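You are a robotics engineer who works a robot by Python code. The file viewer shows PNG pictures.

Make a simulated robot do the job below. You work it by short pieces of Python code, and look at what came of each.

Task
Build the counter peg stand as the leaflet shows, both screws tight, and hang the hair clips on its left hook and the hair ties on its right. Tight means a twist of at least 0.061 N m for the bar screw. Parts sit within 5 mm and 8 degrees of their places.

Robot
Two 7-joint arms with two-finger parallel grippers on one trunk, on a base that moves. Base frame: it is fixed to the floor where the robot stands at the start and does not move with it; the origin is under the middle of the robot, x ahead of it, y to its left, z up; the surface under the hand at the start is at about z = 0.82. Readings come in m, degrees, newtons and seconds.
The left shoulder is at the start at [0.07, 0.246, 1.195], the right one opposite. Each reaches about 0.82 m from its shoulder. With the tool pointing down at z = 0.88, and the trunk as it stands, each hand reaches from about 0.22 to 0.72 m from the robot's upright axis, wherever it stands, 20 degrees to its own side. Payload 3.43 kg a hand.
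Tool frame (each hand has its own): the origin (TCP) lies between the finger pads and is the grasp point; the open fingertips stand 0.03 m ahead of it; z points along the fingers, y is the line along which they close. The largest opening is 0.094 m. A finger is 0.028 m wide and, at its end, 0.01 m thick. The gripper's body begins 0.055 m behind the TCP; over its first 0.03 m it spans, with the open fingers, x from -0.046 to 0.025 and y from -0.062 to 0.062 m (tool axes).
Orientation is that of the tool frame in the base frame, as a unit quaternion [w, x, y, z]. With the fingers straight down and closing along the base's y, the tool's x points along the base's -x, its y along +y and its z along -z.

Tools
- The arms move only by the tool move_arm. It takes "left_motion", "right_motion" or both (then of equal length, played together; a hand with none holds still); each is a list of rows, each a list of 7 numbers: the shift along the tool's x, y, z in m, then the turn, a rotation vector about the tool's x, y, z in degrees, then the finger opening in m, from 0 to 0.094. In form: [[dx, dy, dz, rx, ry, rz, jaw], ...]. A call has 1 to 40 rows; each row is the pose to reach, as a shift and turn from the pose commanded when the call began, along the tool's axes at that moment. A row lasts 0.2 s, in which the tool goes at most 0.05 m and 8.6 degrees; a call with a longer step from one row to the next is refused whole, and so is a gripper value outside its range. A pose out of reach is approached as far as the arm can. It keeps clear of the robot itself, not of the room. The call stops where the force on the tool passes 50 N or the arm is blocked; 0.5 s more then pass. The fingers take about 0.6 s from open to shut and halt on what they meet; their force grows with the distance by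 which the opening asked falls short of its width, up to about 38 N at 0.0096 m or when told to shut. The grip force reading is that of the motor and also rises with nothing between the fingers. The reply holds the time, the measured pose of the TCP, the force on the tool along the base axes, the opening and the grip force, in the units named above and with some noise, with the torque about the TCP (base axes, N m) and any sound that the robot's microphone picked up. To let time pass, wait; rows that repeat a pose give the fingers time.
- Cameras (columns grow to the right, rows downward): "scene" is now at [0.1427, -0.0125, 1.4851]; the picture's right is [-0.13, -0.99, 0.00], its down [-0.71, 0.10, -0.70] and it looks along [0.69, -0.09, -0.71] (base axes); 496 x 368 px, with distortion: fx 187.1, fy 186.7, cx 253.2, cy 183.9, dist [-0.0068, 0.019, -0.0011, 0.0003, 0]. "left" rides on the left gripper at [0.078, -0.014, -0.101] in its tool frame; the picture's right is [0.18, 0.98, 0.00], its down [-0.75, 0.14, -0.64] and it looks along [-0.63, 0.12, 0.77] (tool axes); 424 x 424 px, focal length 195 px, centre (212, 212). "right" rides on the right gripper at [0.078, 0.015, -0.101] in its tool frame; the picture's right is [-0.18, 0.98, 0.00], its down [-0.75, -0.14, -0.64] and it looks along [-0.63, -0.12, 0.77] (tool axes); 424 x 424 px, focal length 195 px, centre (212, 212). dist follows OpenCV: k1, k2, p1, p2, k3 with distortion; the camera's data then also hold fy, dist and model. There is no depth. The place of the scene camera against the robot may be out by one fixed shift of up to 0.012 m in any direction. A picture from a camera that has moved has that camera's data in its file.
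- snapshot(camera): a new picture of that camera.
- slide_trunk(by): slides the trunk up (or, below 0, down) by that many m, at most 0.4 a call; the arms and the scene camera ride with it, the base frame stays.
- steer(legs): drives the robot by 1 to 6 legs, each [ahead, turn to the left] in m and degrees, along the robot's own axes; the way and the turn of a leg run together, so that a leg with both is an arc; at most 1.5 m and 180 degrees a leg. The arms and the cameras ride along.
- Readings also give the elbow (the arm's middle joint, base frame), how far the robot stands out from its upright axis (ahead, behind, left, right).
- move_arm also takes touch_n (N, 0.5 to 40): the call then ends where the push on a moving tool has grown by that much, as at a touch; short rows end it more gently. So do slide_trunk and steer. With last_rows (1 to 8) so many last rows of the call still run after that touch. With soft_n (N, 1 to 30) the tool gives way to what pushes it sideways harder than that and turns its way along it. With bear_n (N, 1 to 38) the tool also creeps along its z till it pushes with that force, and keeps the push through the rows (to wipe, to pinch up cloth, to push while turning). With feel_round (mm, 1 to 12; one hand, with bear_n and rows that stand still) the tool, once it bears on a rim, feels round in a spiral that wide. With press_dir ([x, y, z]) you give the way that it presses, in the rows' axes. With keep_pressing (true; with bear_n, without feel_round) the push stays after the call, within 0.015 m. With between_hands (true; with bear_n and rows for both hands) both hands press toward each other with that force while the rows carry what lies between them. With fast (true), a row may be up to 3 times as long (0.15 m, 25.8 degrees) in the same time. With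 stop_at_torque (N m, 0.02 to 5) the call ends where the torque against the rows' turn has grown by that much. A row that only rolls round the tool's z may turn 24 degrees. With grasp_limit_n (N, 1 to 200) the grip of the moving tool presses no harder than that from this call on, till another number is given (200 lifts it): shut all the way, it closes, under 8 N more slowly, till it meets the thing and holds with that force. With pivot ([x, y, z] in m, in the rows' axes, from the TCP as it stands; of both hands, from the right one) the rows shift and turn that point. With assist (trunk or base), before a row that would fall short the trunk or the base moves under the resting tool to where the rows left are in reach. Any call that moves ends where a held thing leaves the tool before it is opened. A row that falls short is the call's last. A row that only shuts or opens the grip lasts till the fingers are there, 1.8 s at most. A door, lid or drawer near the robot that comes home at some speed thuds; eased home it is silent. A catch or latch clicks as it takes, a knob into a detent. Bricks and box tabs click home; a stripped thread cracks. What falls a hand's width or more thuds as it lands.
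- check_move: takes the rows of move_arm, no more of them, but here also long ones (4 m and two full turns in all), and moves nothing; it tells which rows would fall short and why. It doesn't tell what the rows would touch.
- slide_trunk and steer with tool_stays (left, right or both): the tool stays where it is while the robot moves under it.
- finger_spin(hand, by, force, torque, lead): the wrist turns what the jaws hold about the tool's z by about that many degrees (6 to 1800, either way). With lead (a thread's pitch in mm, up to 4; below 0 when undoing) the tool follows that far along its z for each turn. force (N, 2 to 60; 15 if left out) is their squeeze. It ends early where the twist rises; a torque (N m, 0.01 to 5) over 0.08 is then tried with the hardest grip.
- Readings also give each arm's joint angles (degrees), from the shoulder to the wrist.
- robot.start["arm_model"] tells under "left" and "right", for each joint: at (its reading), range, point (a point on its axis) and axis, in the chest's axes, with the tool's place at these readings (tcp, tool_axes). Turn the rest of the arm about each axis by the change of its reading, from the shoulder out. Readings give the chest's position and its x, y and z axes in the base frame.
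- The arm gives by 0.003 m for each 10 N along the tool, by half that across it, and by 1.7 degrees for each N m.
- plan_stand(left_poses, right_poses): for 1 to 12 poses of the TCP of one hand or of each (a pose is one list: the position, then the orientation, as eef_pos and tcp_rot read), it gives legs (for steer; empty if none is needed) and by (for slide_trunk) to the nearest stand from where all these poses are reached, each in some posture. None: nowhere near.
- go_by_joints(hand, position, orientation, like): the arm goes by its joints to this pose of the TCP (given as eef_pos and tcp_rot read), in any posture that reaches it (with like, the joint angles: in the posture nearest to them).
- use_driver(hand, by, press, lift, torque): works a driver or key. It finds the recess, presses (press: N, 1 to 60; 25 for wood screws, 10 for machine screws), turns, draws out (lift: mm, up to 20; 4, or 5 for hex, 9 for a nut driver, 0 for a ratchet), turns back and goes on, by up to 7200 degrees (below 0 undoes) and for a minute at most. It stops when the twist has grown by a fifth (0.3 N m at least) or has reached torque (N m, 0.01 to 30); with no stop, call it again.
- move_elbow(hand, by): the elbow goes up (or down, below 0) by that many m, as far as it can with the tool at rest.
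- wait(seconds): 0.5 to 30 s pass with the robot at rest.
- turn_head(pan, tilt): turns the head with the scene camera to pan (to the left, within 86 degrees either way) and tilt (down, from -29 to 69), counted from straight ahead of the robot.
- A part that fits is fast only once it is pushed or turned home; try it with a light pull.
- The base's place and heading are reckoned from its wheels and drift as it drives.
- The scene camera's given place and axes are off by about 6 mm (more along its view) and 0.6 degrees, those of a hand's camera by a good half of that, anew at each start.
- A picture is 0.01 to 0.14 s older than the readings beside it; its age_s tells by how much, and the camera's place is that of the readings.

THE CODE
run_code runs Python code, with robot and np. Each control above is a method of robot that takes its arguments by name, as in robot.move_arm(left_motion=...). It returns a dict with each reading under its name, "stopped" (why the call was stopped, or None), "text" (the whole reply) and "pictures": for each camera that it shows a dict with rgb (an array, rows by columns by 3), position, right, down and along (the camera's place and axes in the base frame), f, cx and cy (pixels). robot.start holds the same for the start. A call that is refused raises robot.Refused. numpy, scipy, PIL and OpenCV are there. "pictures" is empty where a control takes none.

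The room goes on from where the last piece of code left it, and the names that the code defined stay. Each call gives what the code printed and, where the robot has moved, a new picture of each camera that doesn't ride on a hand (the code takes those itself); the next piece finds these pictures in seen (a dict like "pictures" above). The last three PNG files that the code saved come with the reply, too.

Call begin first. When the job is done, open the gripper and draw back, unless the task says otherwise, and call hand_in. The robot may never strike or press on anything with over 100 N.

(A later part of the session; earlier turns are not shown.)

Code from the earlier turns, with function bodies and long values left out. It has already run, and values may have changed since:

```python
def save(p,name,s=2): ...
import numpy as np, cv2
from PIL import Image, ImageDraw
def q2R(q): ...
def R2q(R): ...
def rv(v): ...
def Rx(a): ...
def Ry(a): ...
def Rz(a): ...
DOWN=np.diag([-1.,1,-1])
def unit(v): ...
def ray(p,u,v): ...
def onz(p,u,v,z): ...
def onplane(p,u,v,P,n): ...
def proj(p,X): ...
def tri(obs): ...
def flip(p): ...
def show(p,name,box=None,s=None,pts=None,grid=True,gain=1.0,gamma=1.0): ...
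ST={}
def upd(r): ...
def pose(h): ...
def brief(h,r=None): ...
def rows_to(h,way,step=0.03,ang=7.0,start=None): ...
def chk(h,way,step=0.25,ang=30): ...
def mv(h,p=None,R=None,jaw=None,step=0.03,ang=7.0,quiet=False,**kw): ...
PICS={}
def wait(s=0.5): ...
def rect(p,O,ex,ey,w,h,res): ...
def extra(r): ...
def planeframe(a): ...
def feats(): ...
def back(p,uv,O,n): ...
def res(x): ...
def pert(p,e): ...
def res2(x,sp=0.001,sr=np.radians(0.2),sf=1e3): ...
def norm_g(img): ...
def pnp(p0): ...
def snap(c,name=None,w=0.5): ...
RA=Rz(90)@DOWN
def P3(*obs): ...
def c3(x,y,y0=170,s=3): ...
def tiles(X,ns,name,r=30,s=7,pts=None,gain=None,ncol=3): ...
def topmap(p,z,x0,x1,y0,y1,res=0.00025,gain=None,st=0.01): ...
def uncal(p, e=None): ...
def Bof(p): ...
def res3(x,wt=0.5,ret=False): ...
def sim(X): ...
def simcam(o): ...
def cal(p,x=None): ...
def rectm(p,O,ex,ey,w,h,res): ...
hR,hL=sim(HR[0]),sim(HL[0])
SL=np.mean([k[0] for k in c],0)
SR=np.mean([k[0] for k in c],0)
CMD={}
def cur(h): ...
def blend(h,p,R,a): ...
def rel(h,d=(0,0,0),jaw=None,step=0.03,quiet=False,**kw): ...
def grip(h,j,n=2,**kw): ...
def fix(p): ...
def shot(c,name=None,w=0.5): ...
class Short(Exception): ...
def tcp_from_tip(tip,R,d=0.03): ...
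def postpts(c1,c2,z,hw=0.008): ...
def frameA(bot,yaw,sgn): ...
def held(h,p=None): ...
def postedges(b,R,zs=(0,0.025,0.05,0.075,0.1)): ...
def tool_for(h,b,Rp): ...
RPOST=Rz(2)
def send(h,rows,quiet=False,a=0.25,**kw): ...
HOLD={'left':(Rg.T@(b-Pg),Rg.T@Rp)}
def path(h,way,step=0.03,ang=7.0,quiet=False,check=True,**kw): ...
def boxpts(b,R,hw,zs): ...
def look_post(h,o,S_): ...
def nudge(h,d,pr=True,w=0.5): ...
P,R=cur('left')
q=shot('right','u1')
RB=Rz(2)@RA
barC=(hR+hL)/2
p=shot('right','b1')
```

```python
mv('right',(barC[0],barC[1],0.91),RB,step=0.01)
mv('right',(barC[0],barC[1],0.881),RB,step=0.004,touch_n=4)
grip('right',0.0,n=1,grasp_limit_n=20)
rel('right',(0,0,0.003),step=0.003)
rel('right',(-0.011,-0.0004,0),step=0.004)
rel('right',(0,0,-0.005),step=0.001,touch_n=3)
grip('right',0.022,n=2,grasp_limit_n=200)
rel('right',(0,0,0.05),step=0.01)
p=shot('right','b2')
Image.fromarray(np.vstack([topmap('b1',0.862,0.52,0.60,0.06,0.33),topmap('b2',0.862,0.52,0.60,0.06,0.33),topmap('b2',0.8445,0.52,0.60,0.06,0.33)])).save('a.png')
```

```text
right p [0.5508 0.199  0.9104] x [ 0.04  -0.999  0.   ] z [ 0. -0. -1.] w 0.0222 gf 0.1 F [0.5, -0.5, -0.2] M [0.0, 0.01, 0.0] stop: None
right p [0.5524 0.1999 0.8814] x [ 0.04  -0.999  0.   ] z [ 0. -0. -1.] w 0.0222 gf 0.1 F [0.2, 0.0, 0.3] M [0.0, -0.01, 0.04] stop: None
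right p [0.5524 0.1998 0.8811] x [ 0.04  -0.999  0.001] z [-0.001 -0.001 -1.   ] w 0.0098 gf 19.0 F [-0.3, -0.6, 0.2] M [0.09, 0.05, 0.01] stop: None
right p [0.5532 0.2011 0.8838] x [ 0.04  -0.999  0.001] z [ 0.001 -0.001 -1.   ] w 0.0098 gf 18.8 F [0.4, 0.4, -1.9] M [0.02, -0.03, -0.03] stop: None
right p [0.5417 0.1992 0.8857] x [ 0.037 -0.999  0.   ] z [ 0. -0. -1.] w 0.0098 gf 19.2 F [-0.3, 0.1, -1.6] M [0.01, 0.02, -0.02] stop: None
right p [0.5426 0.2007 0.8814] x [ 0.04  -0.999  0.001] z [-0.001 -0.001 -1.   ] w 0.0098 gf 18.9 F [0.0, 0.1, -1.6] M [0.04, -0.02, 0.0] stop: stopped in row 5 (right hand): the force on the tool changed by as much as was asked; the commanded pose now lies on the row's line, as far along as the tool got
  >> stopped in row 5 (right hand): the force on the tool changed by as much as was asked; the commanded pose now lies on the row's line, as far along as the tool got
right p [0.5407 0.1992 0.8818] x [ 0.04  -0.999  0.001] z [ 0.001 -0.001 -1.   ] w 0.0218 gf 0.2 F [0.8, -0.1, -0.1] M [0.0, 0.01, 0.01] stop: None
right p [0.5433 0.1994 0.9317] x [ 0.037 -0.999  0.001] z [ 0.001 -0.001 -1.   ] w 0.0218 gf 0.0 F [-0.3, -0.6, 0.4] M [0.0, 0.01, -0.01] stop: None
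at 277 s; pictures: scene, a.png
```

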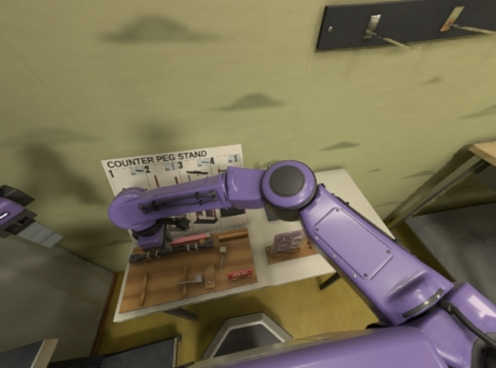

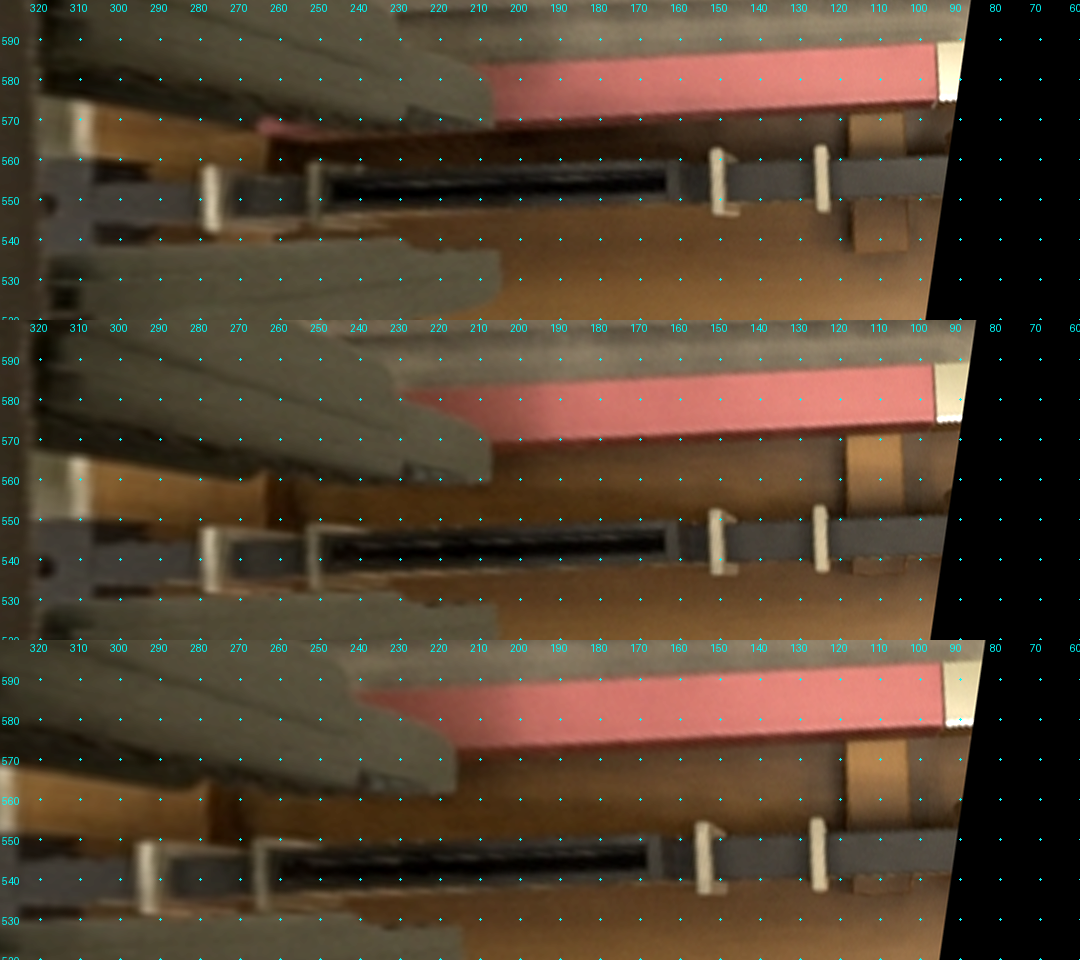

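```python
p=PICS['f1']; P,R=PICS['f2']['tcpf']
for uv in [(182,226),(261,236),(185,208),(262,216),(189,190),(261,198)]:
    print(uv,R.T@(onplane(p,*uv,P+R@[-0.046,0,0],R[:,0])-P), R.T@(onplane(p,*uv,P+R@[-0.03,0,0],R[:,0])-P))
RgB=Rz(2.8)@Rx(35)@Rz(-90)@DOWN
gB=np.array([0.5818,0.180,0.8385])
path('right',[((0.55,0.15,1.02),RB),((0.56,0.13,1.02),DOWN)])
path('right',[(tcp_from_tip(gB+[0,0,0.14],RgB),RgB,0.024),(tcp_from_tip(gB+[0,0,0.055],RgB),RgB)])
p=shot('right','b3'); show(p,'a.png',box=(100,170,330,424),s=4,gain=1.4,pts=postpts((0.577,0.280),(0.5868,0.081),0.8445))
print(ST['right_joint angles'],ST['right_elbow'])
```

```text
(182, 226) [-0.046  -0.0385 -0.0483] [-0.03   -0.0429 -0.0523]
(261, 236) [-0.046   0.0449 -0.051 ] [-0.03    0.0472 -0.0552]
(185, 208) [-0.046  -0.0399 -0.0691] [-0.03   -0.0445 -0.0747]
(262, 216) [-0.046   0.044  -0.0728] [-0.03    0.0462 -0.0787]
(189, 190) [-0.046  -0.0404 -0.0915] [-0.03   -0.0449 -0.0989]
(261, 198) [-0.046   0.041  -0.0935] [-0.03    0.043  -0.1011]
right p [0.5575 0.1294 1.0217] x [-1.     0.004 -0.004] z [ 0.004  0.006 -1.   ] w 0.0218 gf 0.0 F [0.0, -0.6, 0.2] M [0.01, -0.01, -0.05] stop: None
right p [0.5822 0.1623 0.9173] x [-0.036  0.818  0.574] z [-0.028  0.573 -0.819] w 0.0243 gf 0.1 F [0.3, -0.4, 0.1] M [-0.01, -0.02, -0.01] stop: None
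[109.7, -5.3, 47.9, 86.2, -22.0, -23.7, 138.9] [0.4835, -0.1948, 1.2737]
at 286 s; pictures: scene, a.png
```

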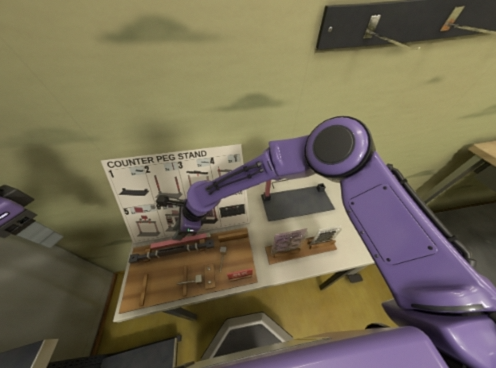

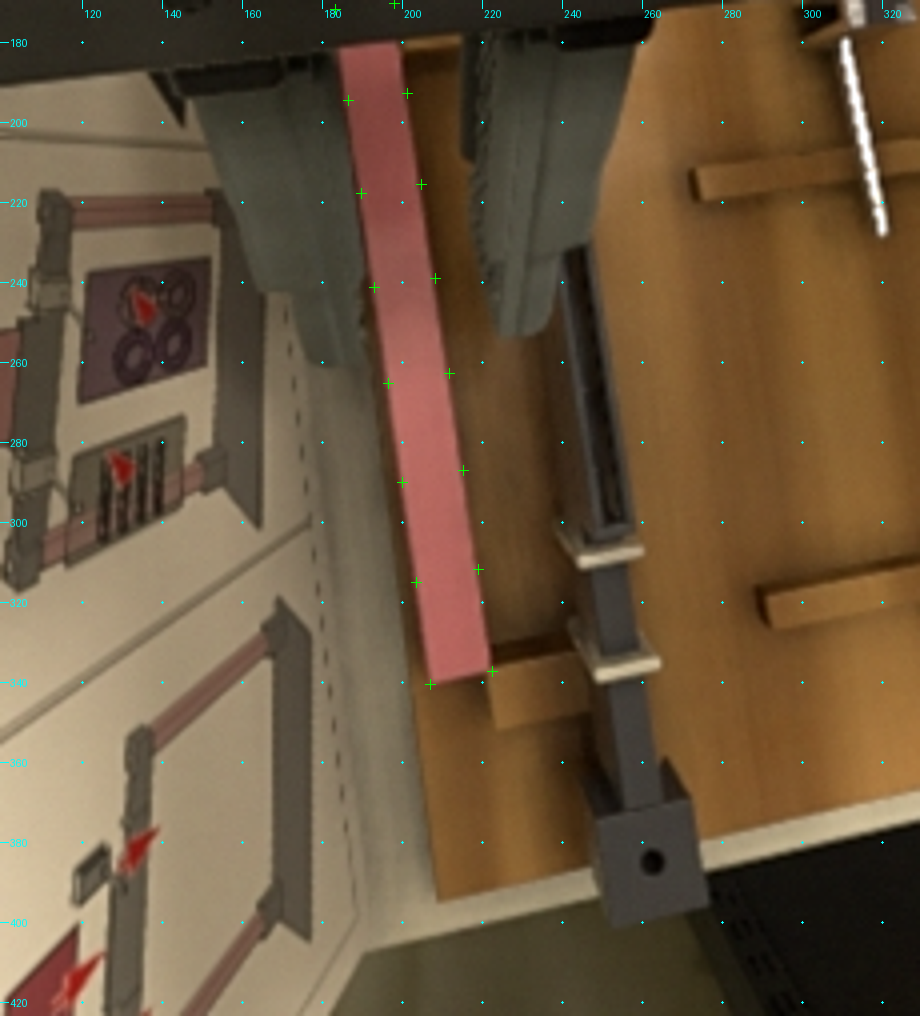

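```python
gB[0]+=0.0004
mv('right',tcp_from_tip(gB+[0,0,-0.006],RgB),RgB,step=0.003,touch_n=3)
P,R=pose('right'); lc=P+R@[-0.014,0,0.03]; print('low corner',lc)
assert lc[2]<0.8305
rel('right',(0,0,0.0005))
p0=shot('right','b4')
grip('right',0.0,n=1)
p1=shot('right','b5'); Pg,Rg=p1['tcpf']
b,Rp=frameA((0.5773,0.2797,0.8362),2.8,-1)
HOLD['right']=(Rg.T@(b-Pg),Rg.T@Rp); print(HOLD['right'])
rel('right',(0,0,0.006),step=0.003)
p2=shot('right','b6',w=2); brief('right')
show(p2,'a.png',box=(130,200,300,424),s=5,gain=1.4,pts=postedges(*held('right',p2)))
```

```text
right p [0.5812 0.1625 0.8601] x [-0.036  0.818  0.575] z [-0.026  0.574 -0.818] w 0.0242 gf 0.1 F [-0.3, 0.3, 0.5] M [0.0, 0.02, -0.01] stop: stopped in row 21 (right hand): the force on the tool changed by as much as was asked; the commanded pose now lies on the row's line, as far along as the tool got
  >> stopped in row 21 (right hand): the force on the tool changed by as much as was asked; the commanded pose now lies on the row's line, as far along as the tool got
low corner [0.5809 0.1683 0.8275]
right p [0.5812 0.1625 0.8601] x [-0.036  0.818  0.575] z [-0.026  0.574 -0.818] w 0.0243 gf 0.0 F [-0.3, 0.3, 0.9] M [0.01, 0.02, -0.05] stop: None
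right p [0.5814 0.1624 0.8603] x [-0.036  0.818  0.574] z [-0.028  0.573 -0.819] w 0.015 gf 37.4 F [-1.2, -0.6, 0.1] M [0.04, 0.01, 0.02] stop: None
(array([0.0833, 0.0011, 0.0876]), array([[-0.5735,  0.0034, -0.8192],
       [-0.0006,  1.    ,  0.0046],
       [ 0.8192,  0.0031, -0.5735]]))
right p [0.5821 0.1614 0.866 ] x [-0.035  0.819  0.573] z [-0.024  0.573 -0.819] w 0.015 gf 38.2 F [-0.3, -0.6, -2.0] M [-0.02, -0.04, -0.01] stop: None
right p [0.5821 0.1616 0.866 ] x [-0.035  0.819  0.573] z [-0.024  0.573 -0.819] w 0.015 gf 38.6 F [0.0, 0.4, -0.9] M [-0.02, 0.03, 0.0] stop: None
at 295 s; pictures: scene, a.png
```

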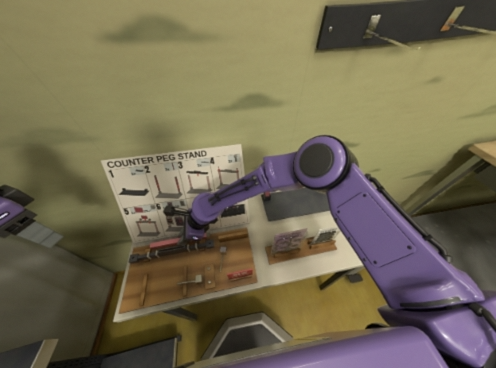

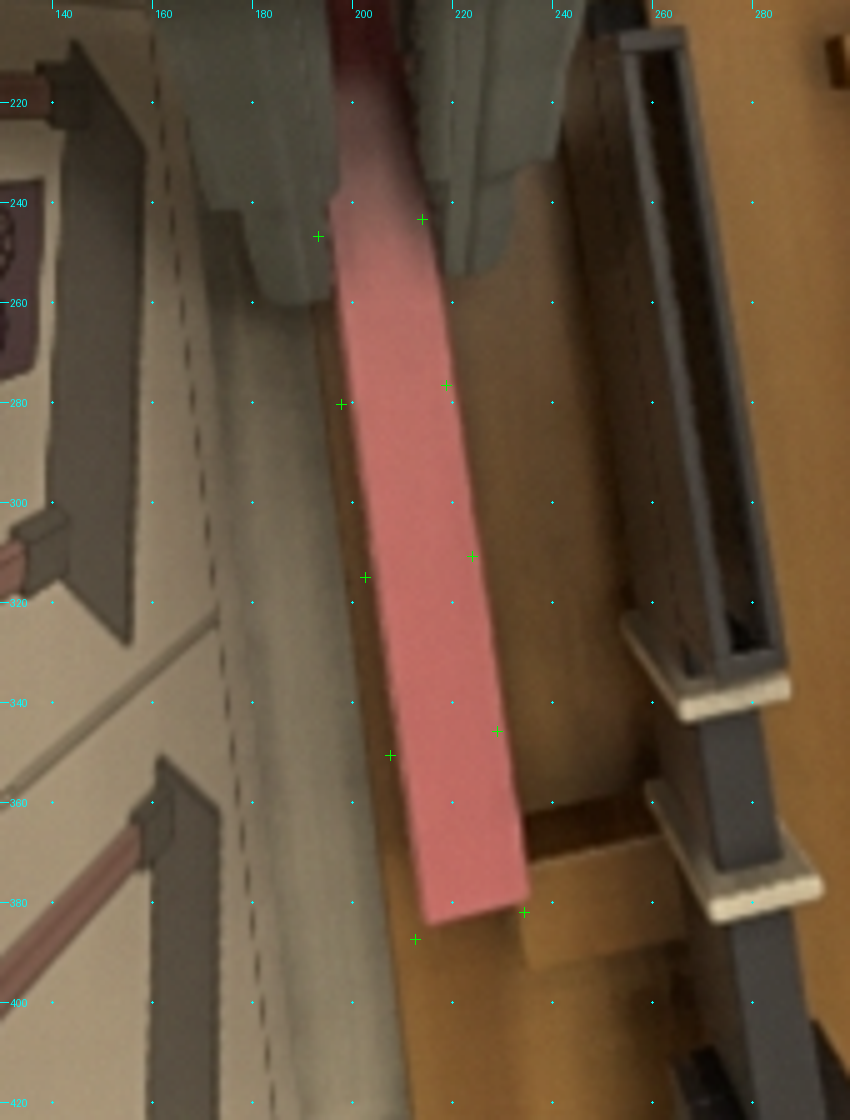

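```python
h0,h1=HOLD['right']; h0=h0+h1[:,2]*0.002; h0[1]=0.0; HOLD['right']=(h0,h1)
T=[p2]
rel('right',(0,0,0.05),step=0.01)
rel('right',(0,0,0.08),step=0.01); T.append(shot('right'))
path('right',[tool_for('right',(0.63,0.02,0.95),RPOST)],step=0.015,ang=4); T.append(shot('right'))
path('right',[tool_for('right',(0.665,-0.08,0.97),RPOST),tool_for('right',(0.67,-0.30,0.96),RPOST),tool_for('right',(SR[0],SR[1],0.90),RPOST)],step=0.015,ang=4); T.append(shot('right'))
Image.fromarray(np.hstack([t['rgb'][210:400,175:250] for t in T])).resize((75*len(T)*3,190*3),Image.BICUBIC).save('a.png')
print(ST['right_elbow'])
```

```text
right p [0.5829 0.1626 0.9166] x [-0.035  0.819  0.573] z [-0.024  0.573 -0.819] w 0.015 gf 38.3 F [0.5, 0.0, -0.6] M [-0.04, 0.01, -0.05] stop: None
right p [0.5817 0.1625 0.9968] x [-0.035  0.819  0.572] z [-0.026  0.572 -0.82 ] w 0.015 gf 38.0 F [0.7, -0.2, -1.2] M [-0.02, -0.02, 0.0] stop: None
right p [0.6081 0.0188 1.0671] x [-0.574 -0.016 -0.818] z [ 0.818  0.035 -0.575] w 0.015 gf 38.3 F [-0.2, -0.4, -1.4] M [0.03, 0.04, 0.01] stop: None
right p [ 0.7059 -0.3963  1.0162] x [-0.572 -0.019 -0.82 ] z [ 0.819  0.037 -0.572] w 0.015 gf 38.0 F [-0.1, -0.1, -0.7] M [0.01, 0.05, 0.0] stop: None
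[0.2842, -0.504, 1.3087]
at 314 s; pictures: scene, a.png
```

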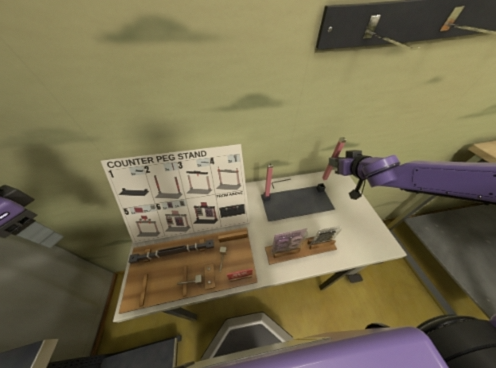

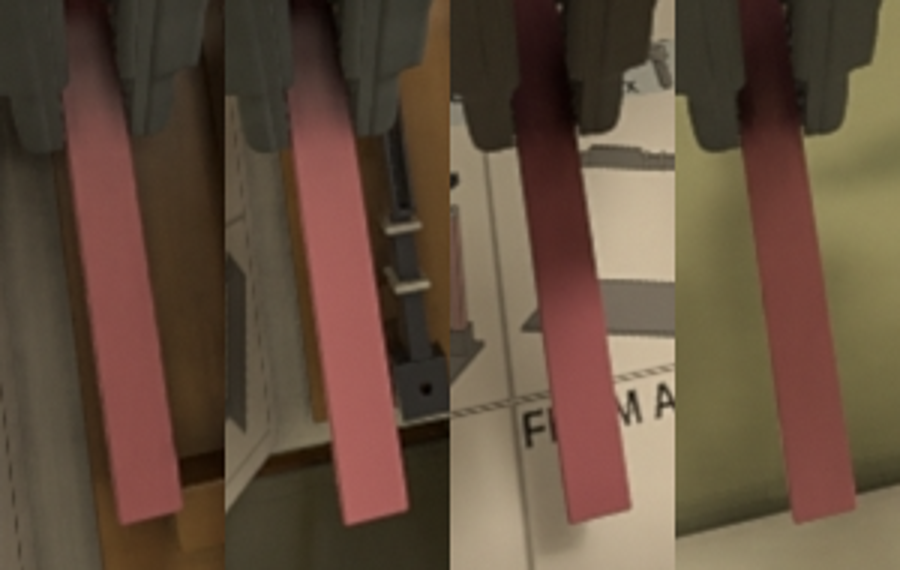

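```python
path('right',[tool_for('right',(SR[0],SR[1],0.864),RPOST)],step=0.01)
p=shot('right','v1'); b,R=held('right',p); print(b,R[:,2])
pts=boxpts(b,R,0.008,[0,0.05,0.1])+boxpts(SR,RPOST,0.012,[0])
tiles(SR+[0,0,0.01],[p],'a.png',r=40,s=9,pts=pts,gain=2)
```

```text
right p [ 0.7064 -0.3963  0.9816] x [-0.572 -0.018 -0.82 ] z [ 0.819  0.034 -0.572] w 0.015 gf 38.0 F [0.9, -0.2, -1.5] M [0.0, 0.04, 0.01] stop: None
[ 0.7296 -0.3952  0.8649] [-0.0014 -0.0002  1.    ]
at 316 s; pictures: scene, a.png
```

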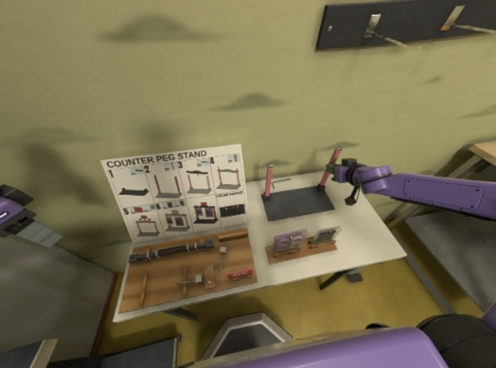

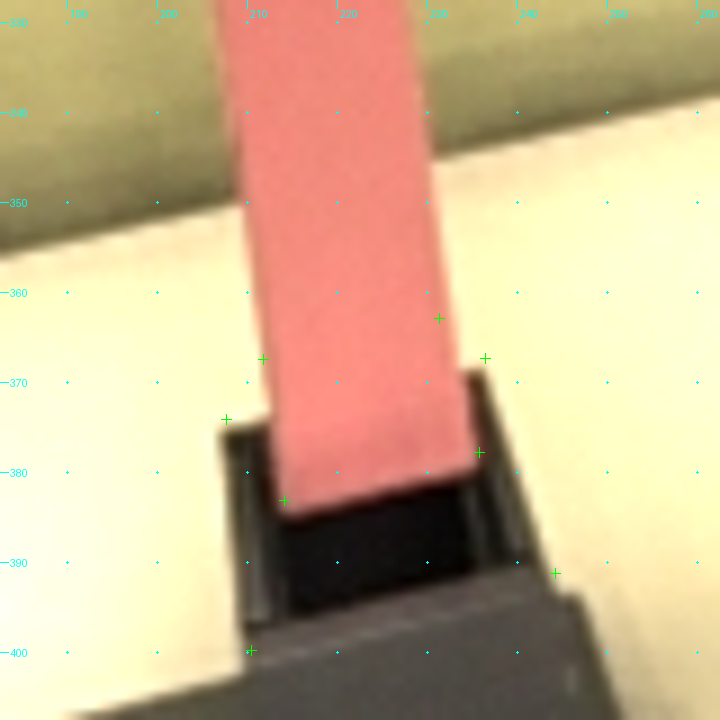

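```python
path('right',[tool_for('right',(SR[0],SR[1],0.825),RPOST)],step=0.002,touch_n=6)
wait(); brief('right'); print(pose('right')[0]+pose('right')[1]@HOLD['right'][0])
if (pose('right')[0]+pose('right')[1]@HOLD['right'][0])[2]<0.833:
    for i in range(6):
        F=nudge('right',(0,0,-0.0015))
        if F[2]>15: break
p=shot('right','v1'); b,R=held('right',p); print(b,R[:,2])
tiles(SR+[0,0,0.01],[p],'a.png',r=40,s=7,pts=boxpts(SR,RPOST,0.012,[0]),gain=2)
```

```text
right p [ 0.7051 -0.3972  0.9475] x [-0.578 -0.017 -0.816] z [ 0.815  0.033 -0.578] w 0.015 gf 38.0 F [-3.4, -0.4, 0.1] M [0.01, 0.27, -0.07] stop: stopped in row 20 (right hand): the force on the tool changed by as much as was asked; the commanded pose now lies on the row's line, as far along as the tool got
  >> stopped in row 20 (right hand): the force on the tool changed by as much as was asked; the commanded pose now lies on the row's line, as far along as the tool got
right p [ 0.7051 -0.3972  0.9475] x [-0.578 -0.018 -0.816] z [ 0.815  0.034 -0.578] w 0.015 gf 38.4 F [-3.2, -0.3, 1.1] M [-0.02, 0.29, -0.02] stop: None
[ 0.7284 -0.3957  0.8309]
[ 0.7049 -0.3971  0.9474] [-3.8, 0.4, 2.4] [-0.01, 0.28, -0.01] 0.015 
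[ 0.7046 -0.3968  0.9473] [-4.5, -0.4, 6.2] [-0.07, 0.21, -0.02] 0.015 
[ 0.7042 -0.3963  0.9474] [-4.4, -1.4, 9.1] [-0.08, 0.23, -0.1] 0.015 
[ 0.7039 -0.3963  0.9472] [-4.3, 0.4, 11.3] [-0.06, 0.2, -0.03] 0.015 
[ 0.7042 -0.396   0.9471] [-4.4, -1.5, 13.5] [-0.17, 0.14, -0.11] 0.015 
[ 0.7042 -0.396   0.9471] [-4.0, -0.7, 15.7] [-0.12, 0.03, -0.07] 0.015 
[ 0.7293 -0.3957  0.8306] [-0.0095  0.005   0.9999]
at 327 s; pictures: scene, a.png
```

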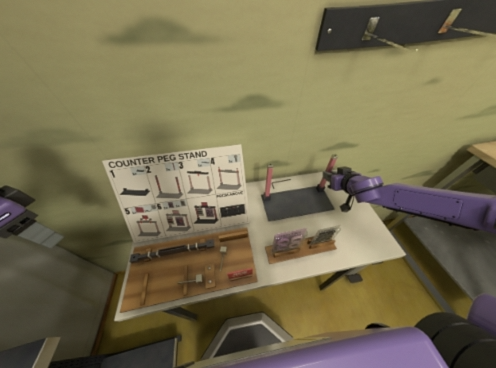

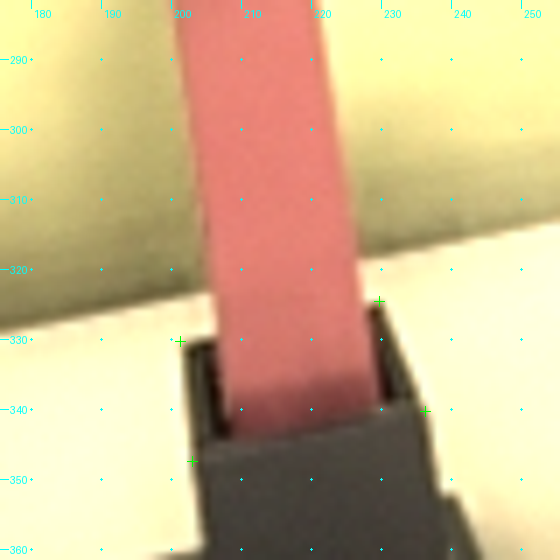

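```python
nudge('right',(-0.0012,0,0.0065))
grip('right',0.05,n=2)
CMD['right']=pose('right')
P,R=cur('right'); mv('right',P-R[:,2]*0.06+[0,0,0.04],R,step=0.015)
mv('right',(0.66,-0.39,1.10),Ry(-35)@DOWN,jaw=0.094)
mv('right',(0.70,-0.385,1.095),Ry(-30)@DOWN); shot('right','w1')
mv('right',(0.71,-0.275,1.11),Ry(-20)@DOWN); shot('right','w2')
mv('right',(0.72,-0.16,1.10),Ry(-10)@DOWN); shot('right','w3')
mv('right',(0.66,-0.275,1.07),Ry(-50)@DOWN); shot('right','w4')
tiles((SL[0],SL[1],1.025),['w2','w3','w4'],'a.png',r=22,s=9,pts=boxpts([SL[0],SL[1],0.828],RPOST,0.008,[0.2]))
tiles((SR[0],SR[1],1.025),['w1','w2','w4'],'b.png',r=22,s=9,pts=boxpts([SR[0],SR[1],0.828],RPOST,0.008,[0.2]))
```

```text
[ 0.7046 -0.3965  0.9472] [-0.1, -0.6, 2.4] [-0.03, -0.01, -0.02] 0.015 
right p [ 0.7034 -0.3976  0.9456] x [-0.569 -0.019 -0.822] z [ 0.821  0.033 -0.569] w 0.0503 gf 0.0 F [-0.2, -0.9, 0.4] M [0.02, -0.02, 0.01] stop: None
right p [ 0.6555 -0.3988  1.0188] x [-0.571 -0.02  -0.821] z [ 0.82   0.035 -0.571] w 0.0503 gf 0.2 F [-0.6, 0.1, 0.0] M [-0.01, 0.02, -0.02] stop: None
right p [ 0.6613 -0.3897  1.1003] x [-0.821  0.001 -0.571] z [ 0.571  0.004 -0.821] w 0.0937 gf 0.1 F [-0.1, 0.2, -0.3] M [0.01, 0.01, 0.0] stop: None
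right p [ 0.7013 -0.3849  1.0937] x [-0.865  0.    -0.502] z [ 0.502  0.    -0.865] w 0.0937 gf 0.1 F [-0.6, -0.8, -0.4] M [0.0, 0.02, 0.0] stop: None
right p [ 0.7099 -0.273   1.1084] x [-0.94   0.003 -0.341] z [ 0.341 -0.005 -0.94 ] w 0.0937 gf 0.0 F [-0.4, -0.7, 0.2] M [0.01, 0.01, -0.02] stop: None
right p [ 0.721  -0.1609  1.0997] x [-0.985  0.002 -0.175] z [ 0.175 -0.    -0.985] w 0.0937 gf 0.0 F [0.1, -0.3, -0.2] M [0.01, 0.02, 0.0] stop: None
right p [ 0.6595 -0.2749  1.0702] x [-0.645 -0.002 -0.764] z [ 0.764  0.001 -0.645] w 0.0937 gf 0.0 F [-0.1, -0.7, -0.4] M [0.02, 0.01, -0.01] stop: None
at 341 s; pictures: scene, a.png, b.png
```

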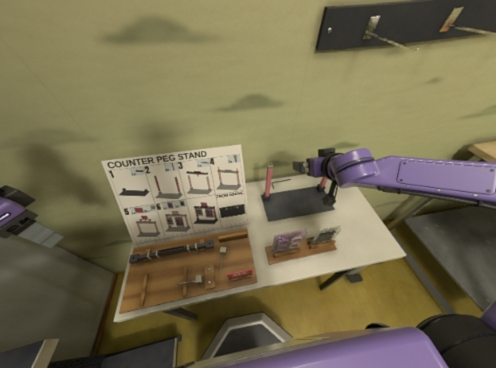

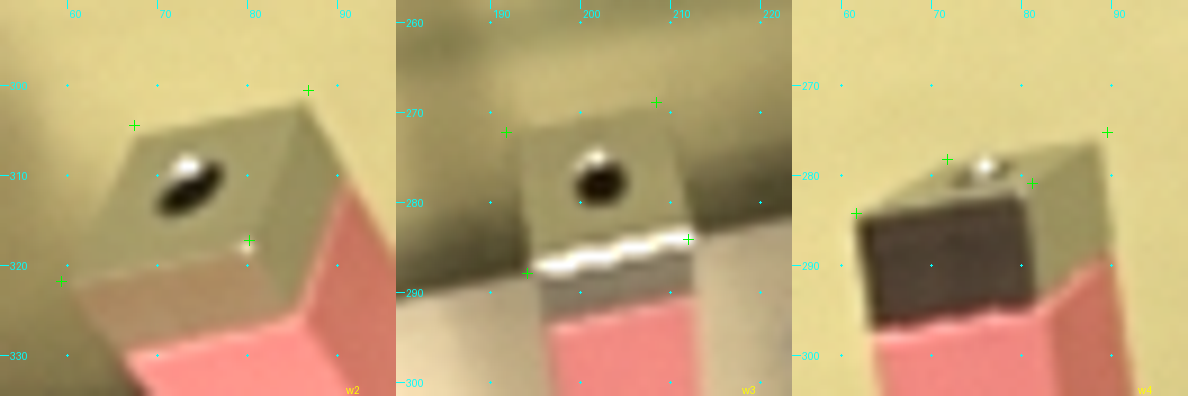

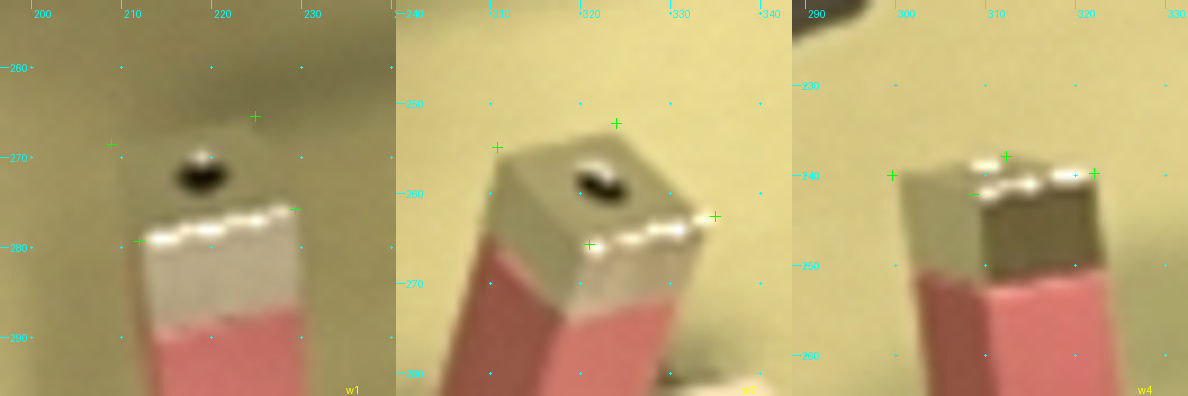

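```python
print(P3(('w2',73.5,311),('w3',202.2,277.5),('w4',75.5,279.8)),P3(('w1',219,271.7),('w2',322.3,258.8),('w4',310.5,239.5)))
path('right',[((0.62,-0.25,1.12),Ry(-20)@DOWN),((0.55,-0.08,1.10),Rz(45)@DOWN),((0.54,0.10,1.02),RB,0.024)])
barC2=barC+[-0.0103,0,0]
mv('right',(barC2[0],barC2[1],0.93),RB); mv('right',(barC2[0],barC2[1],0.915),RB)
p=shot('right','b7')
dirb=Rz(2)@[0,1,0.]
def barpts(c,R):
    # c: middle of the bar's top, R: x across, y along
    return [c+R@[sx*0.008,y,0.0025] for sx in(1,-1) for y in(-0.0753,-0.0495,0.0495,0.0753)]+[c+R@[0,y,0] for y in(-0.12,0.12)]
show(p,'a.png',box=(130,170,290,424),s=4,gain=1.5,pts=barpts(barC2,Rz(2)))
```

```text
(array([ 0.7201, -0.1548,  1.0282]), [0.13, 0.72, 0.62]) (array([ 0.7288, -0.3952,  1.0282]), [0.3, 0.45, 0.24])
right p [0.5395 0.1011 1.0191] x [ 0.031 -1.     0.001] z [-0.007 -0.002 -1.   ] w 0.0241 gf 0.1 F [0.5, -0.8, 0.2] M [0.0, -0.04, -0.01] stop: None
right p [0.5443 0.2    0.9304] x [ 0.028 -1.    -0.001] z [-0.001  0.001 -1.   ] w 0.0241 gf 0.1 F [0.3, -0.2, -0.1] M [-0.01, 0.03, 0.01] stop: None
right p [0.5439 0.1987 0.9146] x [ 0.037 -0.999 -0.001] z [-0.001  0.001 -1.   ] w 0.0241 gf 0.1 F [-0.3, 0.6, -0.4] M [0.03, -0.02, 0.01] stop: None
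at 348 s; pictures: scene, a.png
```

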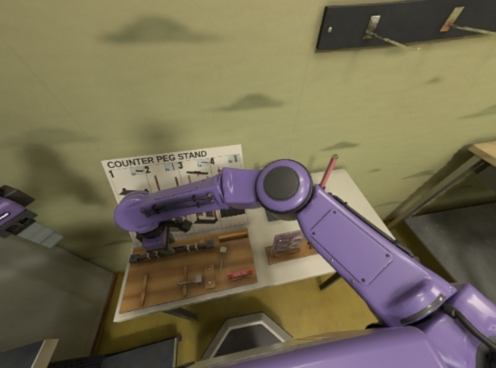

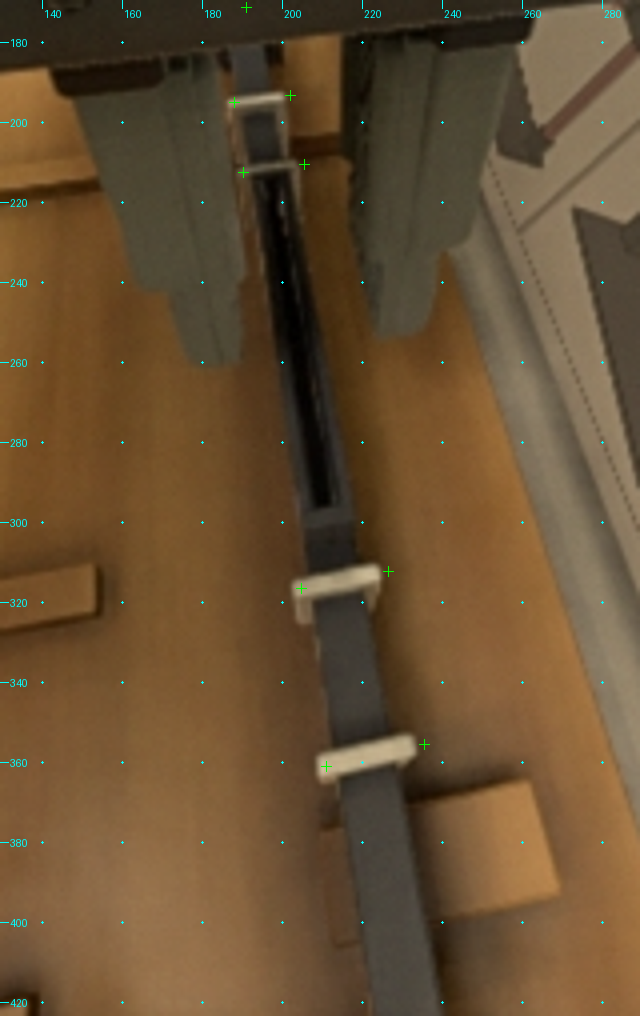

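```python
barC2=barC2+[-0.001,0,0]
mv('right',(barC2[0],barC2[1],0.877),RB,step=0.004,touch_n=4)
grip('right',0.0,n=1)
p1=shot('right','b8'); Pg,Rg=p1['tcpf']
h0=Rg.T@(barC2-Pg); print(h0, Rg.T@Rz(2)); h0[1]=0
HOLD['right']=(h0,RA.T)
rel('right',(0,0,0.012),step=0.004)
p=shot('right','b9',w=1.5); brief('right')
show(p,'a.png',box=(130,170,290,424),s=4,gain=1.5,pts=barpts(*held('right',p)))
```

```text
right p [0.5434 0.1998 0.878 ] x [ 0.037 -0.999 -0.001] z [-0.001  0.001 -1.   ] w 0.0241 gf 0.0 F [-0.1, -0.2, -0.8] M [0.01, -0.02, 0.0] stop: None
right p [0.5434 0.1982 0.8791] x [ 0.037 -0.999 -0.003] z [-0.     0.003 -1.   ] w 0.0094 gf 38.3 F [-1.1, -0.7, 5.0] M [-0.01, 0.02, -0.02] stop: None
[0.0001 0.0007 0.0173] [[ 0.0019 -1.     -0.0028]
 [-1.     -0.0019 -0.0001]
 [ 0.      0.0028 -1.    ]]
right p [0.543  0.2    0.8883] x [ 0.04  -0.999  0.   ] z [ 0. -0. -1.] w 0.0095 gf 38.2 F [0.7, -0.5, -2.1] M [0.0, 0.0, -0.01] stop: None
right p [0.543  0.2003 0.8881] x [ 0.04  -0.999  0.   ] z [ 0. -0. -1.] w 0.0095 gf 37.9 F [0.1, 0.0, -1.7] M [0.01, 0.01, -0.01] stop: None
at 355 s; pictures: scene, a.png
```

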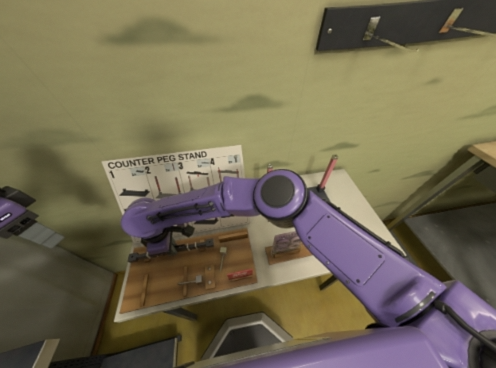

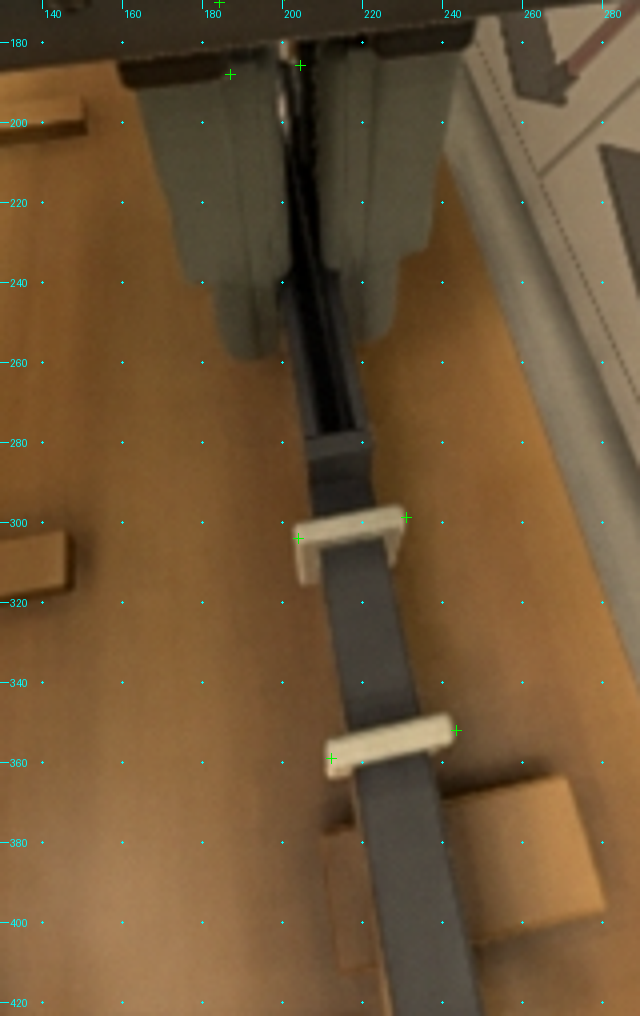

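```python
h0=HOLD['right'][0]; h0[2]=0.0165; HOLD['right']=(h0,RA.T)
SC_=(SL+SR)/2; SC_[0]-=0.0001
rel('right',(0,0,0.09),step=0.01)
path('right',[tool_for('right',(0.56,0.12,1.07),RPOST),tool_for('right',(0.60,-0.275,1.075),RPOST)],step=0.015)
path('right',[tool_for('right',(SC_[0],SC_[1],1.075),RPOST),tool_for('right',(SC_[0],SC_[1],1.06),RPOST)],step=0.012)
print(ST['right_elbow'],ST['right_joint angles'])
Rv=Rz(-25)@Ry(-72)@DOWN
r=chk('left',[((0.58,0.15,1.08),Rz(-25)@Ry(-40)@DOWN),((0.62,-0.02,1.06),Rv),((0.64,-0.12,1.06),Rv)],step=0.1)
```

```text
right p [0.5442 0.1987 0.9774] x [ 0.04  -0.999  0.   ] z [ 0. -0. -1.] w 0.0095 gf 37.5 F [0.4, -0.8, -1.9] M [-0.04, 0.02, -0.01] stop: None
right p [ 0.5994 -0.276   1.0923] x [ 0.031 -1.    -0.004] z [-0.001  0.004 -1.   ] w 0.0095 gf 37.9 F [-0.2, -0.1, -2.7] M [0.02, -0.04, -0.01] stop: None
right p [ 0.7235 -0.275   1.0777] x [ 0.031 -1.    -0.004] z [-0.001  0.004 -1.   ] w 0.0095 gf 37.9 F [-0.1, -0.8, -2.4] M [-0.01, 0.02, 0.04] stop: None
[0.4214, -0.4293, 1.2595] [108.4, 44.9, 74.3, 78.8, -41.4, -109.5, -24.4]
every row is in reach
at 368 s; pictures: scene
```

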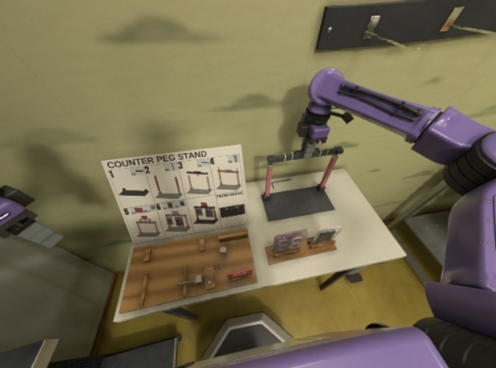

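```python
path('left',[((0.58,0.15,1.08),Rz(-25)@Ry(-40)@DOWN,0.094),((0.62,-0.02,1.065),Rv),((0.635,-0.115,1.065),Rv)])
p=shot('left','x1'); q=shot('right'); c,R=held('right',q); print(c,R)
def cappts(c,R): return [c+R@[sx*0.012,y+sy*0.012,0] for y in(0.1202,-0.1202) for sx in(1,-1) for sy in(1,-1)]
pts=cappts(c,R)+boxpts([SL[0],SL[1],0.828],RPOST,0.008,[0.2])+boxpts([SR[0],SR[1],0.828],RPOST,0.008,[0.2])
show(p,'a.png',box=(100,170,424,330),s=4,grid=False)
tiles((SL[0],SL[1],1.04),[p],'b.png',r=35,s=10,pts=pts,gain=1.6)
tiles((SR[0],SR[1],1.04),[p],'c.png',r=25,s=10,pts=pts,gain=1.6)
```

```text
left p [ 0.6371 -0.1156  1.0648] x [-0.28   0.132 -0.951] z [ 0.863 -0.4   -0.309] w 0.0938 gf 0.1 F [-0.8, 1.7, 0.1] M [0.07, 0.0, 0.0] stop: None
[ 0.7237 -0.2762  1.0608] [[ 0.9995 -0.0311  0.0015]
 [ 0.0311  0.9995 -0.0042]
 [-0.0013  0.0043  1.    ]]
at 373 s; pictures: scene, a.png, b.png, c.png
```

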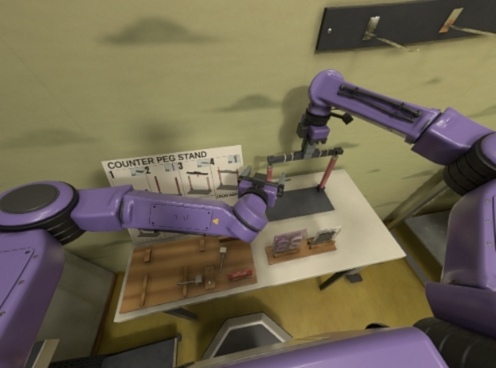

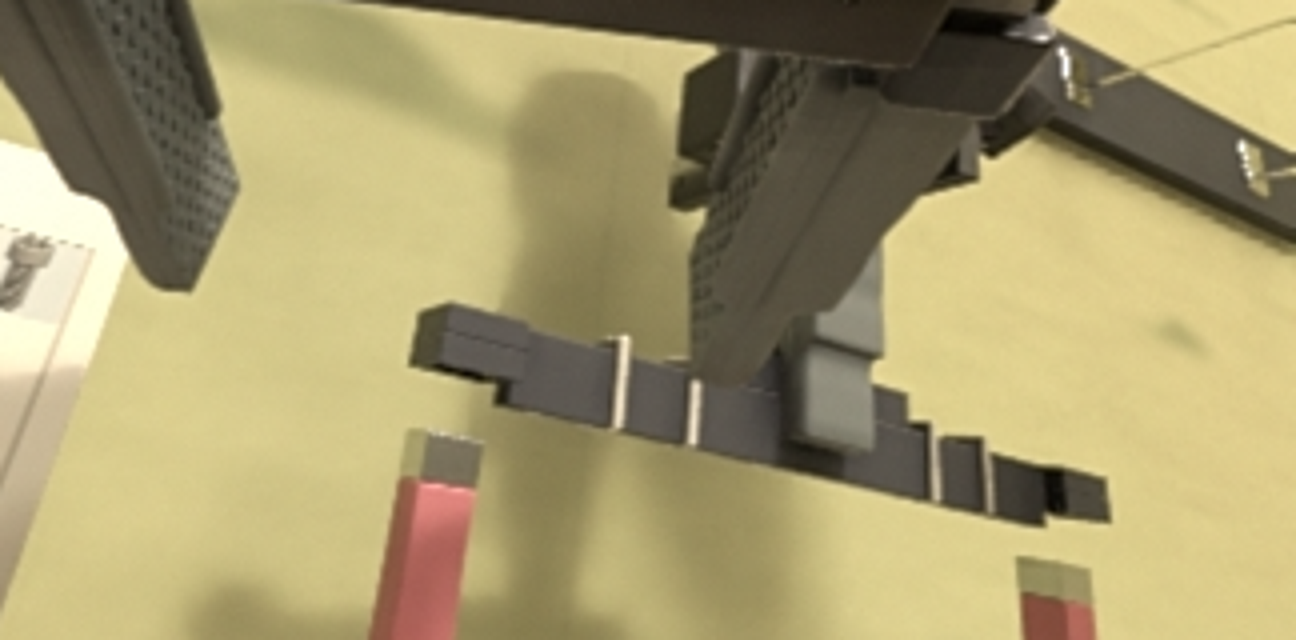

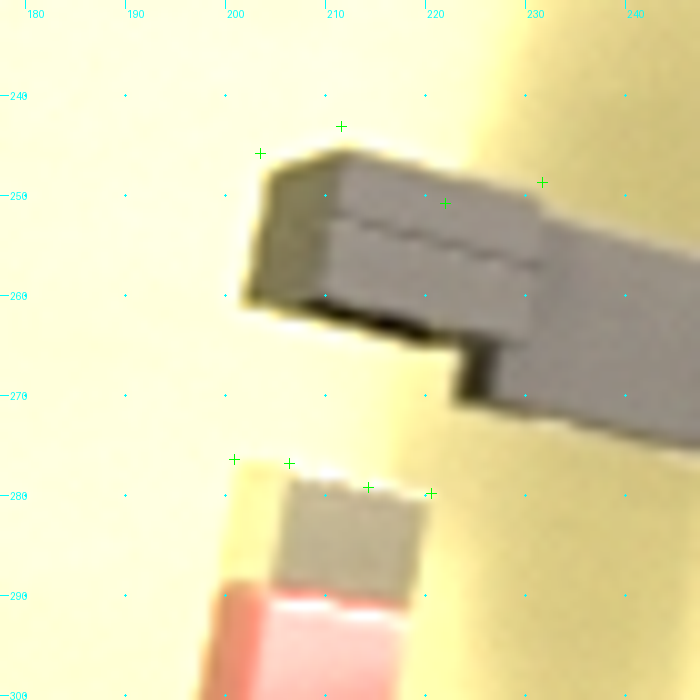

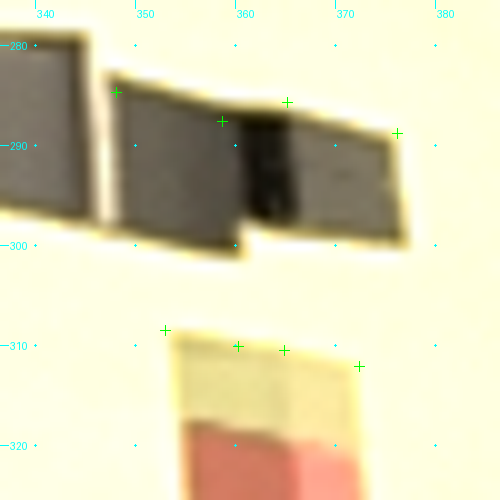

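```python
path('right',[tool_for('right',(SC_[0],SC_[1],1.050),RPOST)],step=0.004)
path('right',[tool_for('right',(SC_[0],SC_[1],1.031),RPOST)],step=0.001,touch_n=5)
q=shot('right'); brief('right'); c,R=held('right',q); print(c)
p=shot('left','x2'); show(p,'a.png',box=(180,230,400,330),s=6,grid=False,gain=1.2)
```

```text
right p [ 0.7247 -0.2759  1.0663] x [ 0.031 -1.    -0.004] z [-0.001  0.004 -1.   ] w 0.0095 gf 38.0 F [-0.4, -0.6, -2.2] M [0.01, 0.01, 0.01] stop: None
right p [ 0.724  -0.2756  1.0538] x [ 0.037 -0.999 -0.003] z [-0.     0.003 -1.   ] w 0.0095 gf 37.9 F [0.4, 0.4, -0.4] M [0.13, -0.02, 0.02] stop: stopped in row 18 (right hand): the force on the tool changed by as much as was asked; the commanded pose now lies on the row's line, as far along as the tool got
  >> stopped in row 18 (right hand): the force on the tool changed by as much as was asked; the commanded pose now lies on the row's line, as far along as the tool got
right p [ 0.7239 -0.2756  1.0541] x [ 0.037 -0.999  0.   ] z [ 0. -0. -1.] w 0.0095 gf 37.7 F [0.0, -0.4, -1.4] M [0.11, 0.0, -0.04] stop: None
[ 0.7243 -0.2748  1.0374]
at 380 s; pictures: scene, a.png
```

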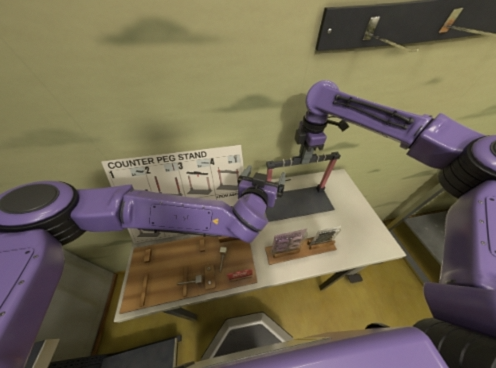

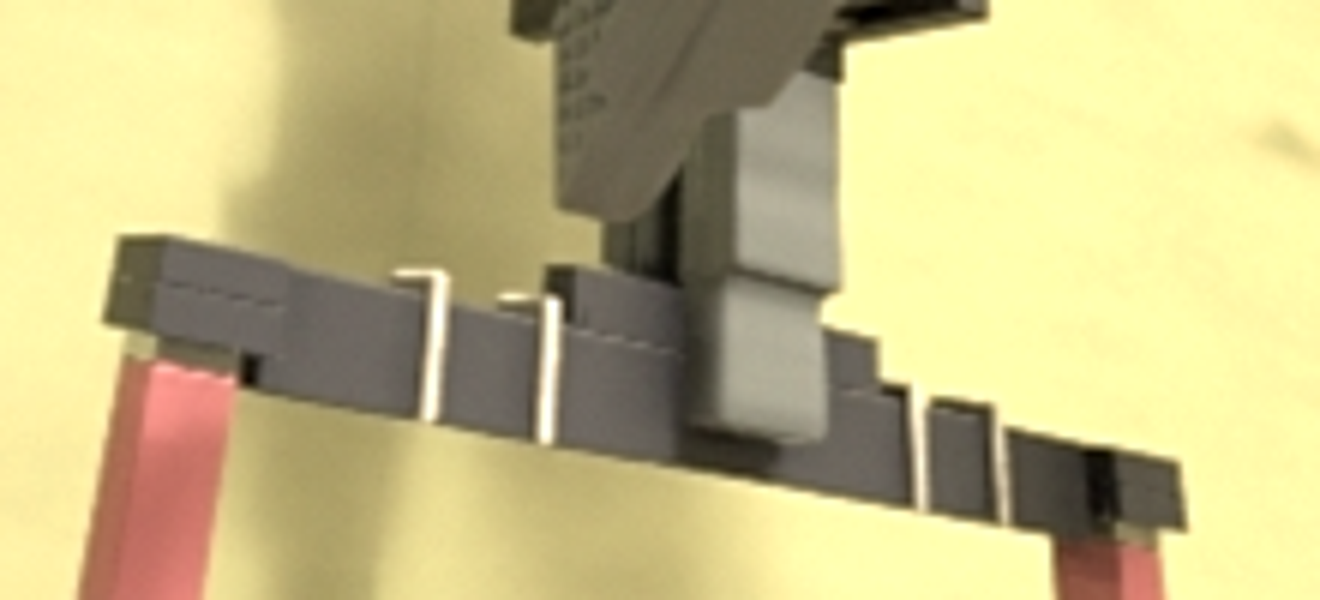

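```python
for i in range(8):
    F=nudge('right',(0,0,-0.0012))
    if F[2]>11: break
p=shot('left','x3'); show(p,'a.png',box=(180,230,400,330),s=6,grid=False,gain=1.2)
nudge('right',(0,0,0.0025))
grip('right',0.03,n=2); CMD['right']=pose('right')
rel('right',(0,0,0.05),step=0.01)
p=shot('left','x4'); show(p,'b.png',box=(180,230,400,330),s=6,grid=False,gain=1.2)
```

```text
[ 0.7257 -0.2738  1.052 ] [0.4, 0.4, 2.7] [0.25, 0.0, 0.01] 0.0095 
[ 0.7257 -0.2737  1.052 ] [0.3, -0.2, 3.8] [0.2, -0.04, -0.04] 0.0095 
[ 0.7255 -0.2737  1.052 ] [0.0, -0.4, 7.0] [0.27, -0.01, -0.03] 0.0095 
[ 0.7251 -0.2738  1.052 ] [-0.2, -0.6, 7.7] [0.32, -0.03, -0.02] 0.0095 
[ 0.7256 -0.2735  1.052 ] [0.8, -1.2, 10.4] [0.3, 0.04, -0.04] 0.0095 
[ 0.7242 -0.2741  1.0531] [0.0, -1.3, 11.9] [0.24, 0.01, -0.01] 0.0095 
[ 0.7242 -0.2738  1.0531] [1.0, -1.0, 7.9] [0.3, -0.01, 0.01] 0.0095 
right p [ 0.724  -0.2754  1.0526] x [ 0.037 -0.999 -0.001] z [ 0.001  0.001 -1.   ] w 0.0297 gf 0.0 F [0.3, 0.3, 0.2] M [-0.01, 0.03, 0.02] stop: None
right p [ 0.7251 -0.276   1.0984] x [ 0.037 -0.999 -0.001] z [ 0.004  0.001 -1.   ] w 0.0297 gf 0.0 F [0.0, -0.3, 0.7] M [-0.04, 0.02, 0.01] stop: None
at 390 s; pictures: scene, a.png, b.png
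```

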